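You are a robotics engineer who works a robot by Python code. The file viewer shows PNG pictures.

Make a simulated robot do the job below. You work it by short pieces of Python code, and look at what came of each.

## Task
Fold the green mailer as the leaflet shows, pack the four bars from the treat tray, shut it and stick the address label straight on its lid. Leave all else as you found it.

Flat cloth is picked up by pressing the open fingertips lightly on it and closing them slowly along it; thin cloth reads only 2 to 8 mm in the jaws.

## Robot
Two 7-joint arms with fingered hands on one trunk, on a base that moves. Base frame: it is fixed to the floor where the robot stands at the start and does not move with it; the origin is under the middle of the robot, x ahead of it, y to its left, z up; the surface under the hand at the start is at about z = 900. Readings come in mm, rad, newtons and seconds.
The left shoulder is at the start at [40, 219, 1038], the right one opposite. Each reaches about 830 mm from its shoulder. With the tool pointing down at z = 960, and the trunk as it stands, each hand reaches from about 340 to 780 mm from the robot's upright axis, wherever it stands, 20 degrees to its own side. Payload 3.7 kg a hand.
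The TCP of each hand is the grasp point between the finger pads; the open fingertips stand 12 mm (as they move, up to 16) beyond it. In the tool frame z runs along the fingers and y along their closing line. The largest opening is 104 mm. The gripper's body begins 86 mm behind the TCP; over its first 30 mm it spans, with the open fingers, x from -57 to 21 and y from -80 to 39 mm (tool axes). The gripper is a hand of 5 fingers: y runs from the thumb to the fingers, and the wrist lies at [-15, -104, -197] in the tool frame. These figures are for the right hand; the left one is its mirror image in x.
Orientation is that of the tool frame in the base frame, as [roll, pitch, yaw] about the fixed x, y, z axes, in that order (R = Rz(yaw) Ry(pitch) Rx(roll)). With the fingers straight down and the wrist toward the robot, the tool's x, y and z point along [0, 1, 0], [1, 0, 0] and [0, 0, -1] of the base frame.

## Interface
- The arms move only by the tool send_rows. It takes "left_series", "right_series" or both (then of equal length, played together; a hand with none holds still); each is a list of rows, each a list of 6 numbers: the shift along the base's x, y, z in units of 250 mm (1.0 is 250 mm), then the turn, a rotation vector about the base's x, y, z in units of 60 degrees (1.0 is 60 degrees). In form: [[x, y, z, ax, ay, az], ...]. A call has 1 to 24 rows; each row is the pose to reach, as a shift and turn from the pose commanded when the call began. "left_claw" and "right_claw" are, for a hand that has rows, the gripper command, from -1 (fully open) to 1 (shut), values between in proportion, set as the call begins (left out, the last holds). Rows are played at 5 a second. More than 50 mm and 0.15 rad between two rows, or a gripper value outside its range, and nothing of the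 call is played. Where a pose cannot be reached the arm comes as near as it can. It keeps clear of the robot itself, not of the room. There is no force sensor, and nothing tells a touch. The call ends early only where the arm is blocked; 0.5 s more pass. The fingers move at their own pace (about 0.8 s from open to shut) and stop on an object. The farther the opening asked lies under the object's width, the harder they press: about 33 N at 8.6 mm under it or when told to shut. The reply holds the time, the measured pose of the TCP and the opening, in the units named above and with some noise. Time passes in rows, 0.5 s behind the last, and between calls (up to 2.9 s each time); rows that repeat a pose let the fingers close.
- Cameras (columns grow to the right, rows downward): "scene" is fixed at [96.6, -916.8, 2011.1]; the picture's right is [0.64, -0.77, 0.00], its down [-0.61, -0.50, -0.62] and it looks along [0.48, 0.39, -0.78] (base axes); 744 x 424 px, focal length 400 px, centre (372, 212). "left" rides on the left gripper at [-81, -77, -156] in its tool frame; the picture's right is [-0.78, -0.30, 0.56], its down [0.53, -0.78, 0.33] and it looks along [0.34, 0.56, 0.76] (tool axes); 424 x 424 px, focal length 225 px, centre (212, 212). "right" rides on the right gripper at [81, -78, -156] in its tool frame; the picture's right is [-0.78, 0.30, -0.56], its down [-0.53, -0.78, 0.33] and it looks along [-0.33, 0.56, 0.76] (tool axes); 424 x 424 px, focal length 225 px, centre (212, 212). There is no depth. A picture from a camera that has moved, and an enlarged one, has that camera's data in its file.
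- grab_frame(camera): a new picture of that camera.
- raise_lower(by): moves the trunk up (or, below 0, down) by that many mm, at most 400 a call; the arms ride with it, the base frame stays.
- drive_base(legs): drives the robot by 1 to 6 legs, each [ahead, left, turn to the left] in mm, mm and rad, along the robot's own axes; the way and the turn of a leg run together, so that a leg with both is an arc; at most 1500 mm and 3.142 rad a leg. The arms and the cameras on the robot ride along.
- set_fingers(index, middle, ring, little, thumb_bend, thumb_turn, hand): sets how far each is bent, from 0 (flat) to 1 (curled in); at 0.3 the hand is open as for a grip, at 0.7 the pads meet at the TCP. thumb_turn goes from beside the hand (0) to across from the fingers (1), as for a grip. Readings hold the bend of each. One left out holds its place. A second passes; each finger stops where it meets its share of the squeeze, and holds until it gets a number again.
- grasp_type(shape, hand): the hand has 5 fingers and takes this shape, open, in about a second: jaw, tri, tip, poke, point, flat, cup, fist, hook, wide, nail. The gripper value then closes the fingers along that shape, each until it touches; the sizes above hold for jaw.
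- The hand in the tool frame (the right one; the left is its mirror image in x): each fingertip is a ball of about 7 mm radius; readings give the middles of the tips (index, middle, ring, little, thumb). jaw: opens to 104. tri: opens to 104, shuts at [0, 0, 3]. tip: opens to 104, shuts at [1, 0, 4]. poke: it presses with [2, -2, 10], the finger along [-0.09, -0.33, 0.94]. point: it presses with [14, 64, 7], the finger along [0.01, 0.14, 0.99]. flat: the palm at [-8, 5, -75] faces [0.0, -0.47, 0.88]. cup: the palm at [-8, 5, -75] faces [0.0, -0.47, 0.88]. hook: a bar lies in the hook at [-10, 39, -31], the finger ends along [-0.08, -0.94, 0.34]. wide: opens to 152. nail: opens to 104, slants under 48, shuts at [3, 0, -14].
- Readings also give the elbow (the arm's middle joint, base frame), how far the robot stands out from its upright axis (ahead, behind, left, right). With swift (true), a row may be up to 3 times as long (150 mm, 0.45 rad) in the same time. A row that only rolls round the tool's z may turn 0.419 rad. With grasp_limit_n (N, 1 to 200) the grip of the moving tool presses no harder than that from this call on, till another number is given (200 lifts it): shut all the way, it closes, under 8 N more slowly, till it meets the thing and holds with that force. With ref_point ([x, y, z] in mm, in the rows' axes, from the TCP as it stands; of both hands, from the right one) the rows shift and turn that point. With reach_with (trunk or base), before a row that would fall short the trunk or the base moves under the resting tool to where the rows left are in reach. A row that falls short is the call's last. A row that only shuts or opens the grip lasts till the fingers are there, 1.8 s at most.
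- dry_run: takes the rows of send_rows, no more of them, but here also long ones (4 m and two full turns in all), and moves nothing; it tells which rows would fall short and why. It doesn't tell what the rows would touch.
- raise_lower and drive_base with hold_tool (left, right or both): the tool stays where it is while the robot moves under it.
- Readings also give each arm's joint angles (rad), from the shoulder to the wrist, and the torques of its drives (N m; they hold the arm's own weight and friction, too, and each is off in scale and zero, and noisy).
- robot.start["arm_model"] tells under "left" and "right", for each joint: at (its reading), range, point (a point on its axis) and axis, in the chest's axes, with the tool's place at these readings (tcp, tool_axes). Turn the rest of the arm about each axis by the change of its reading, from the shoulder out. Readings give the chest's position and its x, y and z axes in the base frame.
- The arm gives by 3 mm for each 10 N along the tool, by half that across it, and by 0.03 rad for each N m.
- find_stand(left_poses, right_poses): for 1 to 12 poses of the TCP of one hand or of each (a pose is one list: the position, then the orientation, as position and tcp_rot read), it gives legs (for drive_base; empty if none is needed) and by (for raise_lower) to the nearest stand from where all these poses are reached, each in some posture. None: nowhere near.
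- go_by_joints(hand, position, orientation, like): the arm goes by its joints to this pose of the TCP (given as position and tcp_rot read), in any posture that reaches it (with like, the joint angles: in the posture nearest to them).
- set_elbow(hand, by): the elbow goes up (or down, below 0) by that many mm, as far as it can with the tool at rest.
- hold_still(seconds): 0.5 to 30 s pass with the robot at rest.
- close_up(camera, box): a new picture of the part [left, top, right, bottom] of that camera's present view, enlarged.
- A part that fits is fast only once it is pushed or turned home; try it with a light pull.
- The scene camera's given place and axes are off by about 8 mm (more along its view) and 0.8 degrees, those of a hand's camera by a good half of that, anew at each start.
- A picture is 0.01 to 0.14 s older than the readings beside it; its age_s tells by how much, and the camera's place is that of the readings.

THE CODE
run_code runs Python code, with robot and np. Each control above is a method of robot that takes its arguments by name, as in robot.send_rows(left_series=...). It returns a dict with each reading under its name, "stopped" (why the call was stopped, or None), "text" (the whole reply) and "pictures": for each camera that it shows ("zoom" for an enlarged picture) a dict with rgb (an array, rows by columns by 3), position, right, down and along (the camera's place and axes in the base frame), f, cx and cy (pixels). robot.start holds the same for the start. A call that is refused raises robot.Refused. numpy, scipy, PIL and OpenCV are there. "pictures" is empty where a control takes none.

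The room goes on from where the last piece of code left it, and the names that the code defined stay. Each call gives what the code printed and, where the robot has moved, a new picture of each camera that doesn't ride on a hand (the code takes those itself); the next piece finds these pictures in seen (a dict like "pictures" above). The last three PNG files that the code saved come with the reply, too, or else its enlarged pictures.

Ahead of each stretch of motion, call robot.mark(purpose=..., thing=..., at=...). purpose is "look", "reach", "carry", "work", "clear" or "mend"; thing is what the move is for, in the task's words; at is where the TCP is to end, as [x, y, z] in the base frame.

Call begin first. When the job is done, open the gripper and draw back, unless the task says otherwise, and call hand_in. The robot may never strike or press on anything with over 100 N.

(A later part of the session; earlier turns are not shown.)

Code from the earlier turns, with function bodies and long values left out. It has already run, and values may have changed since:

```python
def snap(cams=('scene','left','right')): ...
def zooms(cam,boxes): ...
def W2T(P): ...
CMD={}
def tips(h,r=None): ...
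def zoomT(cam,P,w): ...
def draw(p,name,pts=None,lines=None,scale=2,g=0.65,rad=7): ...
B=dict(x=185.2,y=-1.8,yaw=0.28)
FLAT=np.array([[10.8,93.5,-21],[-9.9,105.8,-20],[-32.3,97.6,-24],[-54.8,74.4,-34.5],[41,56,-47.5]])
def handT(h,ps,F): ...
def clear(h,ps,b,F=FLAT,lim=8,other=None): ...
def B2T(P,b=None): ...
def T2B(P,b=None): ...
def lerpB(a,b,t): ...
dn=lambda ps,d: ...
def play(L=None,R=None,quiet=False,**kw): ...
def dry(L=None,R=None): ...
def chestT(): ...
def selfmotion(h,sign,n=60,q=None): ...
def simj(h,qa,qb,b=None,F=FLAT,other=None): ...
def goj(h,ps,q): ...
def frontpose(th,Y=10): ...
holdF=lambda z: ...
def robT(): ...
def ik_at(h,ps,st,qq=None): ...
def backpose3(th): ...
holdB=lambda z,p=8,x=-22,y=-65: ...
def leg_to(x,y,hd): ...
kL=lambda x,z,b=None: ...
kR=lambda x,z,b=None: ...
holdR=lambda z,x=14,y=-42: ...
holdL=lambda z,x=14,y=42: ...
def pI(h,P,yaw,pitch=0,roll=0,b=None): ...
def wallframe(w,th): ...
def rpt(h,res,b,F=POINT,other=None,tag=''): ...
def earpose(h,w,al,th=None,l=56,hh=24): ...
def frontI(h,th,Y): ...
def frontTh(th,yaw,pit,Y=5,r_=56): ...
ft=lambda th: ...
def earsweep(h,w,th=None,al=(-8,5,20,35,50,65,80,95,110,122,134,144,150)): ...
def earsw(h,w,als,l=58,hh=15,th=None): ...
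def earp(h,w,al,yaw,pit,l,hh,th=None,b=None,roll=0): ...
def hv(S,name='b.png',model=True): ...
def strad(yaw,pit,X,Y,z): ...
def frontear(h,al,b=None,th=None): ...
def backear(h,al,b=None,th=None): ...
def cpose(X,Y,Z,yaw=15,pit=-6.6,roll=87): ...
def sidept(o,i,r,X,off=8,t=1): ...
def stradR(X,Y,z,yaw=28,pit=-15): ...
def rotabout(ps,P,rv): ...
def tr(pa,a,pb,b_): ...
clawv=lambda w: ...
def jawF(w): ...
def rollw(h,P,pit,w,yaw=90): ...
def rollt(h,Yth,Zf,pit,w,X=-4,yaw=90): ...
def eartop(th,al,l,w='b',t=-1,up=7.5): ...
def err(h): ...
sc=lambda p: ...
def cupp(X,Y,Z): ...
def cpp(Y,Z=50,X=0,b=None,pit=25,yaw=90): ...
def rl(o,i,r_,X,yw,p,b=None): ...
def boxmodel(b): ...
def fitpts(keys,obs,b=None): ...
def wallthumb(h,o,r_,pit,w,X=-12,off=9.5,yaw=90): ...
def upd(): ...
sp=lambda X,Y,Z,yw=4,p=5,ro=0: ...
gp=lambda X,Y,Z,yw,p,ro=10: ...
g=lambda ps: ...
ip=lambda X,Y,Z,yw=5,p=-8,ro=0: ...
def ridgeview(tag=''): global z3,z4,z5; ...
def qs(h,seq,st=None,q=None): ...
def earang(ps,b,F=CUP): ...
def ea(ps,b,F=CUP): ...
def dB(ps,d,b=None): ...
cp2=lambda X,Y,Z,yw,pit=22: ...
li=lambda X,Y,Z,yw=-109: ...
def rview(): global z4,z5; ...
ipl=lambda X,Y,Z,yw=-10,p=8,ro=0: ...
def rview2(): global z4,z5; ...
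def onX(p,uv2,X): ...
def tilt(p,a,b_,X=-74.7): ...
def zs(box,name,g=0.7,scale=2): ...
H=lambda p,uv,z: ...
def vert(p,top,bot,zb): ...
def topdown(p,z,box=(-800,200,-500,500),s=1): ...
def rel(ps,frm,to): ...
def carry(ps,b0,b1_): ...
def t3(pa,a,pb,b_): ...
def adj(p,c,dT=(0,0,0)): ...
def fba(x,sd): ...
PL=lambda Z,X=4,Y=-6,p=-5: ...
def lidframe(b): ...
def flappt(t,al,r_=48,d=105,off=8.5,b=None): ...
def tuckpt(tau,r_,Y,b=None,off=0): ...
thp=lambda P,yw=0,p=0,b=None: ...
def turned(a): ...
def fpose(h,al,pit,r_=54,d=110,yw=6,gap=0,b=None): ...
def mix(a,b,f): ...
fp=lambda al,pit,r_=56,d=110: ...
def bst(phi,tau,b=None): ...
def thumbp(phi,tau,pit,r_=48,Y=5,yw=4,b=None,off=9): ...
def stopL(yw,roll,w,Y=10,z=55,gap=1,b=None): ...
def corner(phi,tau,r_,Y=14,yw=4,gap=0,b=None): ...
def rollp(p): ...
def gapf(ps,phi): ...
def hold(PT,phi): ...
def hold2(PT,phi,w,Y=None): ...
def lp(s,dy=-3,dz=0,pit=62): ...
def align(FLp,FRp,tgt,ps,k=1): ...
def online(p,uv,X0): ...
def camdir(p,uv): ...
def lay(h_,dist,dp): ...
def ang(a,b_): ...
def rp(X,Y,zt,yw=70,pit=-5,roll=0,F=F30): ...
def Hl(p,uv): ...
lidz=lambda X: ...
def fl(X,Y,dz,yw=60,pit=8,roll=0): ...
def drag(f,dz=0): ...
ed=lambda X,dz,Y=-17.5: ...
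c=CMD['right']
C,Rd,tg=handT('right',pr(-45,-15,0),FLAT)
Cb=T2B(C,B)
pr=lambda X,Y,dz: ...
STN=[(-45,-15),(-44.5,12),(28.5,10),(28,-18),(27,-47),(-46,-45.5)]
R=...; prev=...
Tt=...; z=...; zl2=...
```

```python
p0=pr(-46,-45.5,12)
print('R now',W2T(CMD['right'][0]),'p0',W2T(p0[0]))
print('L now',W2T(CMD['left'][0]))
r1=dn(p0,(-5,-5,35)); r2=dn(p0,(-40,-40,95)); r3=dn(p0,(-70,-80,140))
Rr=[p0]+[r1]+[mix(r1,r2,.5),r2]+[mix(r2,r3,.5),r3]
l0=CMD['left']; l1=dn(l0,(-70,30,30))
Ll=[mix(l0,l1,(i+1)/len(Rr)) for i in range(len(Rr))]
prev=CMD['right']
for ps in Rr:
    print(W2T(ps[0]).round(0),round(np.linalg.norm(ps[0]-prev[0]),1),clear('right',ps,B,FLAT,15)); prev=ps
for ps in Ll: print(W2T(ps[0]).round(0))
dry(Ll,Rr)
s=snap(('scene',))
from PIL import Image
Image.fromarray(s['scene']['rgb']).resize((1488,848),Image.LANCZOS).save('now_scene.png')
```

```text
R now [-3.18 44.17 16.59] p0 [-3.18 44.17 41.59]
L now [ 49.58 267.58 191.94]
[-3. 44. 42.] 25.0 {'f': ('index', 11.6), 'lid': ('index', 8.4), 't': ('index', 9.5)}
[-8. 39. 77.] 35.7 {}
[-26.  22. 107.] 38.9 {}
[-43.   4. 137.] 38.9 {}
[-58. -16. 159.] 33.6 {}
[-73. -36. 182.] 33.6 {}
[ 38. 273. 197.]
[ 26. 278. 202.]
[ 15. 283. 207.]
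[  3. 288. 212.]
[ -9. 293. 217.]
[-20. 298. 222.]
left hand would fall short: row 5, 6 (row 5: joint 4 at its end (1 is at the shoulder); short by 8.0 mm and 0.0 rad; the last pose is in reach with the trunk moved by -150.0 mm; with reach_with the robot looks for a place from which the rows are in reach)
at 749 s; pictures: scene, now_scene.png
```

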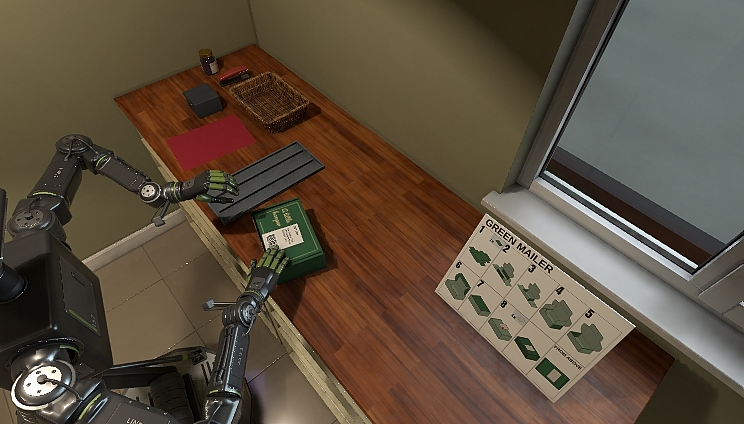

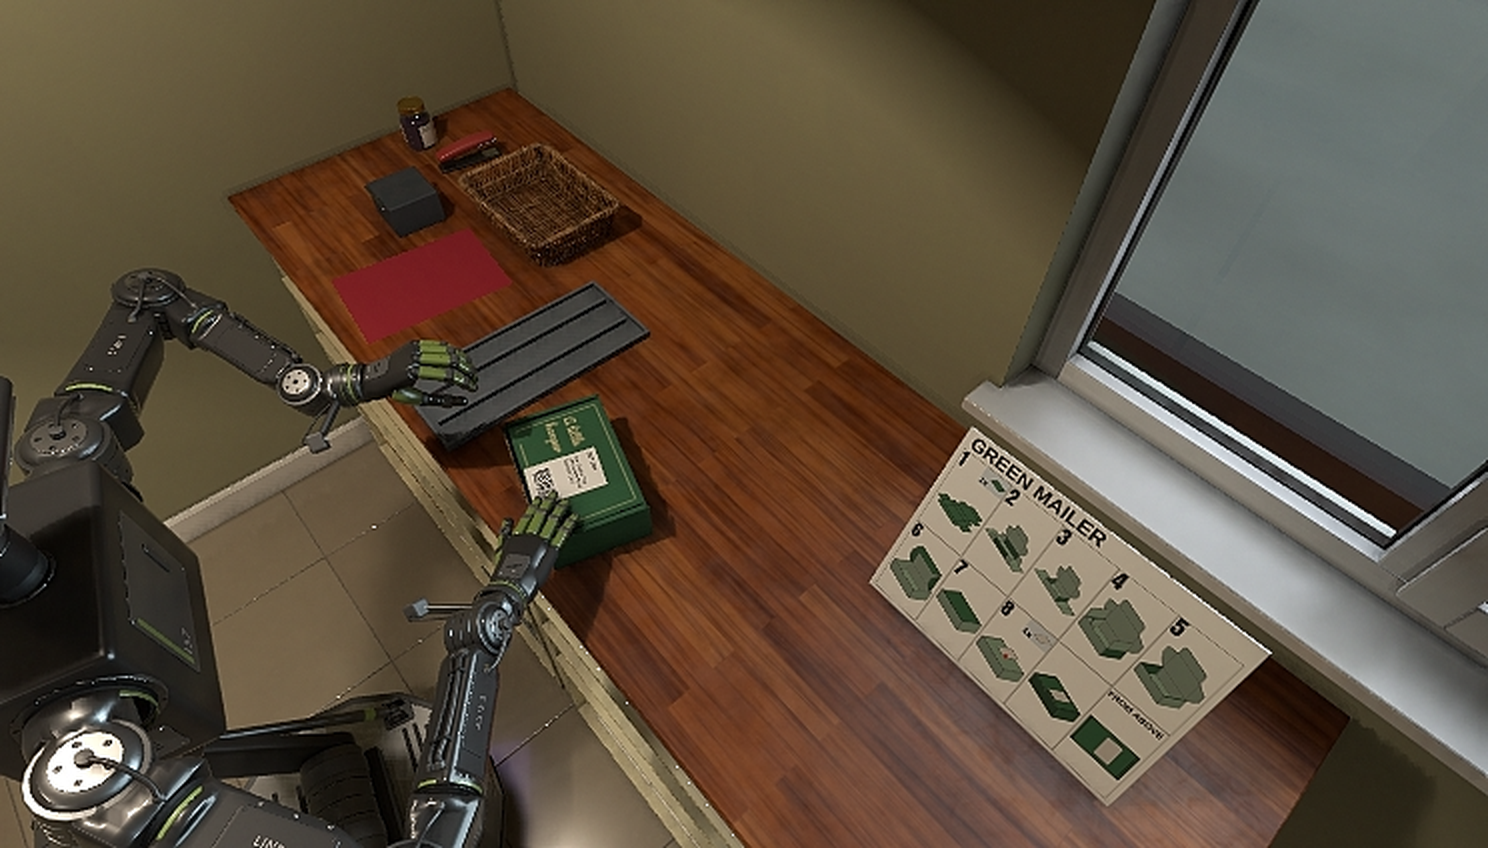

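```python
l1=dn(l0,(-25,30,25))
Ll=[mix(l0,l1,(i+1)/len(Rr)) for i in range(len(Rr))]
ok=dry(Ll,Rr)
if ok:
    robot.mark(purpose='clear',thing='green mailer with the address label',at=[float(v) for v in Rr[-1][0]])
    play(Ll,Rr,left_claw=-1)
    z=zoomT('scene',B2T((0,0,60),B),150)
    Image.fromarray(z['rgb']).save('final_zoom.png')
    s=snap(('left','right'))
    Image.fromarray(np.hstack([s['left']['rgb'],s['right']['rgb']])).resize((1696,848),Image.LANCZOS).save('final_hands.png')
```

```text
every row is in reach
left t 751.1 T [ 26.2 298.8 217.8] err [1.6 1.2 0.9] rot [-0.1 -0.   0.3] w 96.7 tq [6.21, 1.11, 5.63, 1.0, -0.53, 0.35, 0.15]
   q [1.414, 1.445, -1.604, 2.421, 2.669, 0.616, -1.278]
right t 751.1 T [-72.  -35.9 183.6] err [ 1.2 -0.1  2. ] rot [-0.1 -0.2 -0. ] w 95.9 tq [10.63, -0.55, 6.55, -1.21, -0.07, 1.01, 0.04]
   q [1.604, 1.199, -1.408, 2.161, 1.555, -0.733, 0.084]
at 753 s; pictures: scene, final_zoom.png, final_hands.png
```

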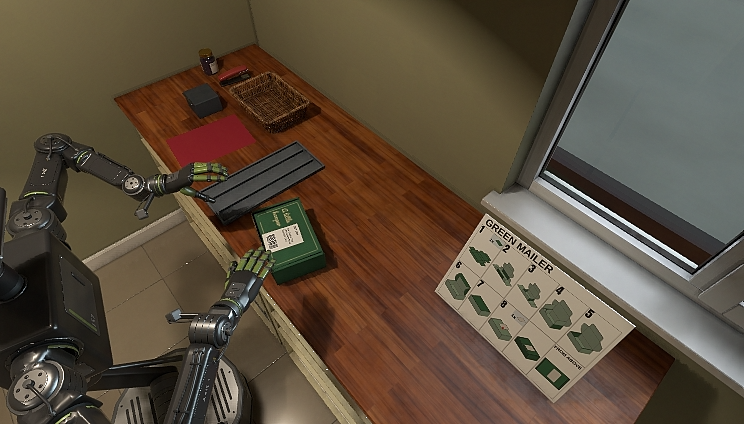

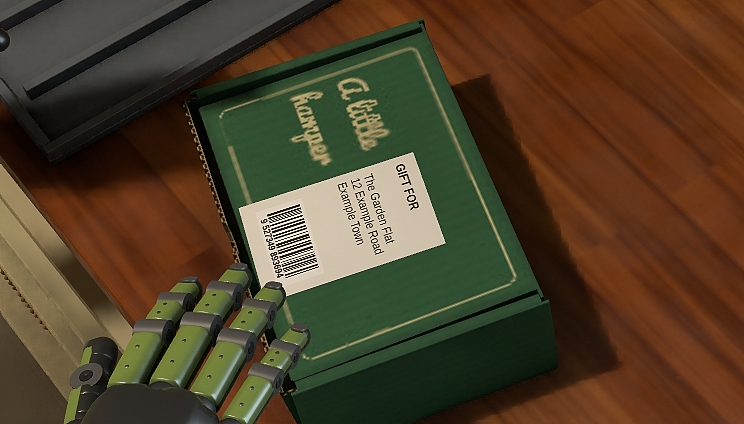

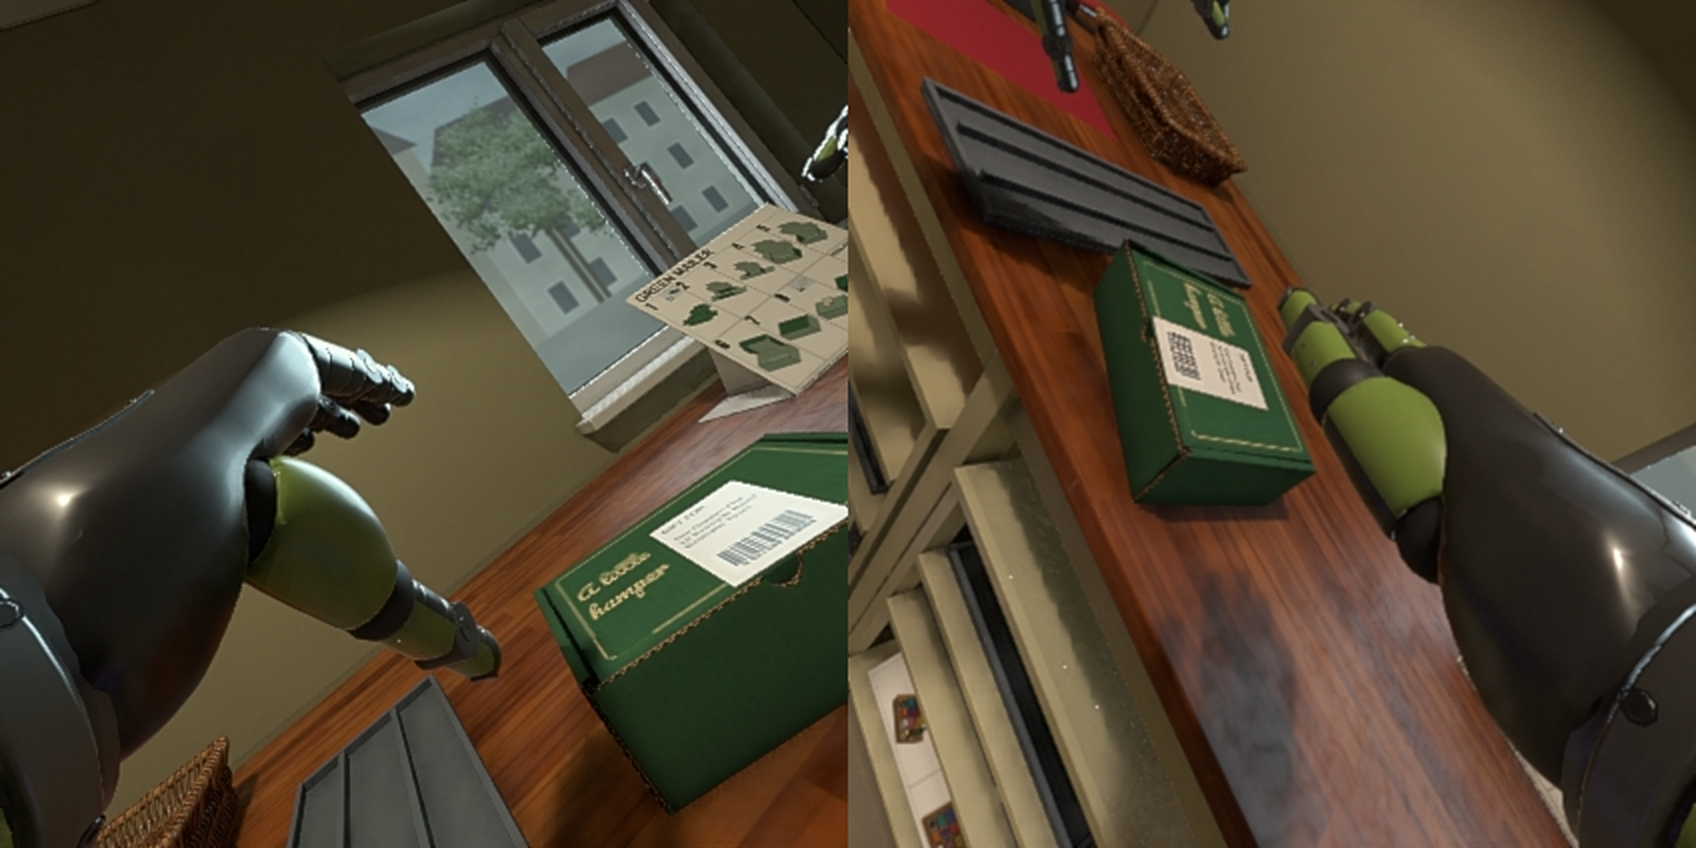

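```python
a=robot.start['pictures']['scene']['rgb']; b=snap(('scene',))['scene']['rgb']
Image.fromarray(np.vstack([a,b])).resize((1116,1272),Image.LANCZOS).save('cmp.png')
zr=zoomT('right',B2T((0,0,60),B),150); zl=zoomT('left',B2T((-20,-10,70),B),160)
Image.fromarray(np.hstack([zl['rgb'],zr['rgb']])).resize((1696,848),Image.LANCZOS).save('lab.png')
zz=zooms('scene',[[480,300,600,400]])[0]
Image.fromarray(zz['rgb']).save('leaf.png')
```

```text
at 759 s; pictures: cmp.png, lab.png, leaf.png
```

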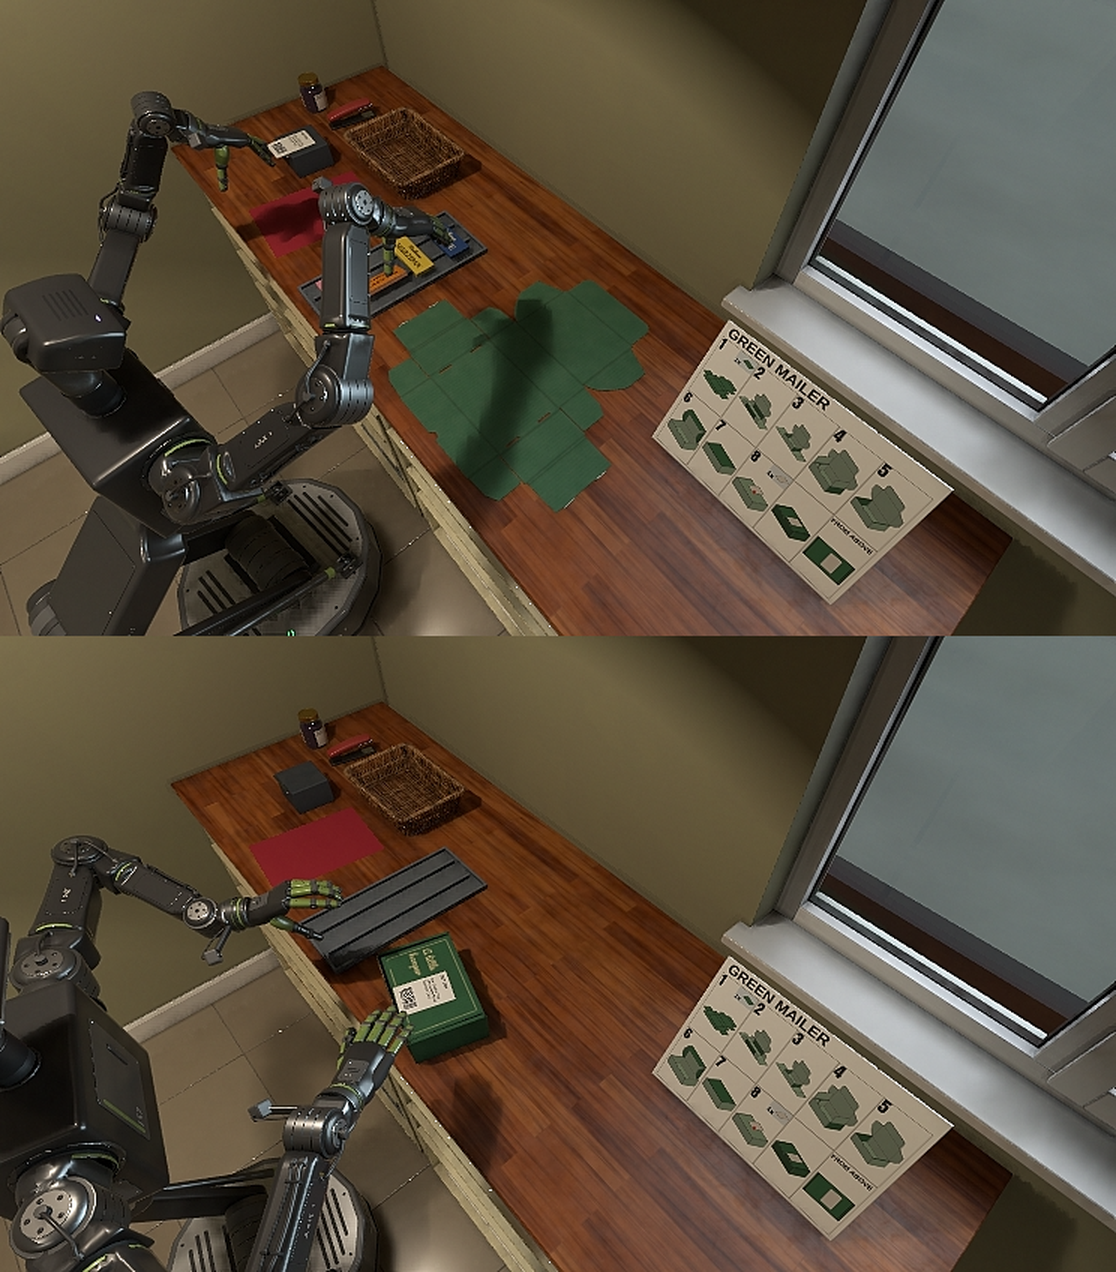

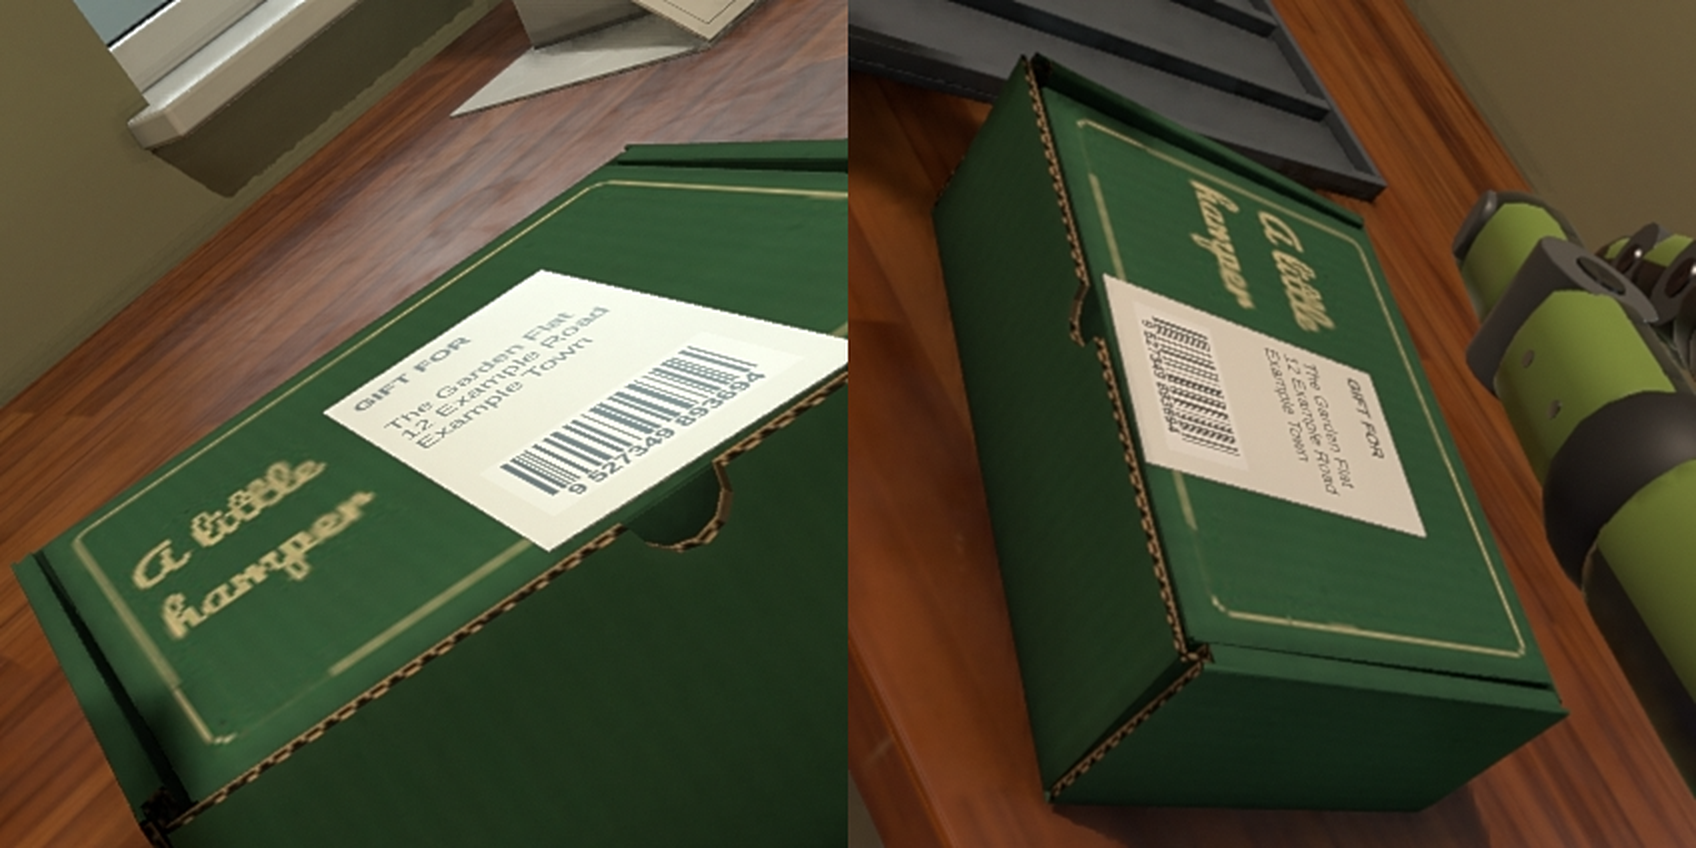

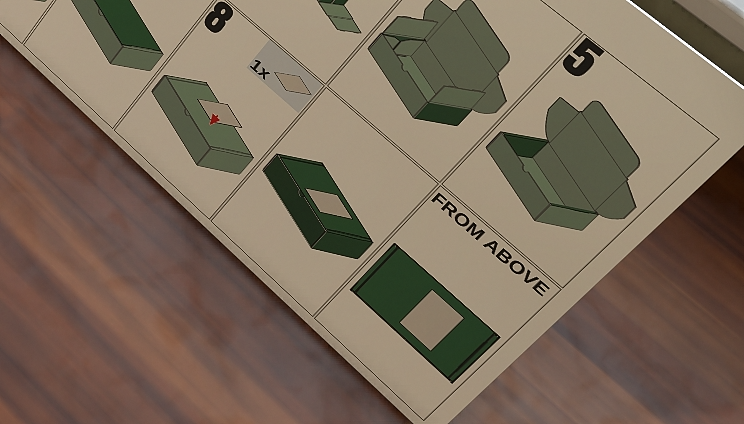

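Request:
hand_in()

```text
Handed in.
```

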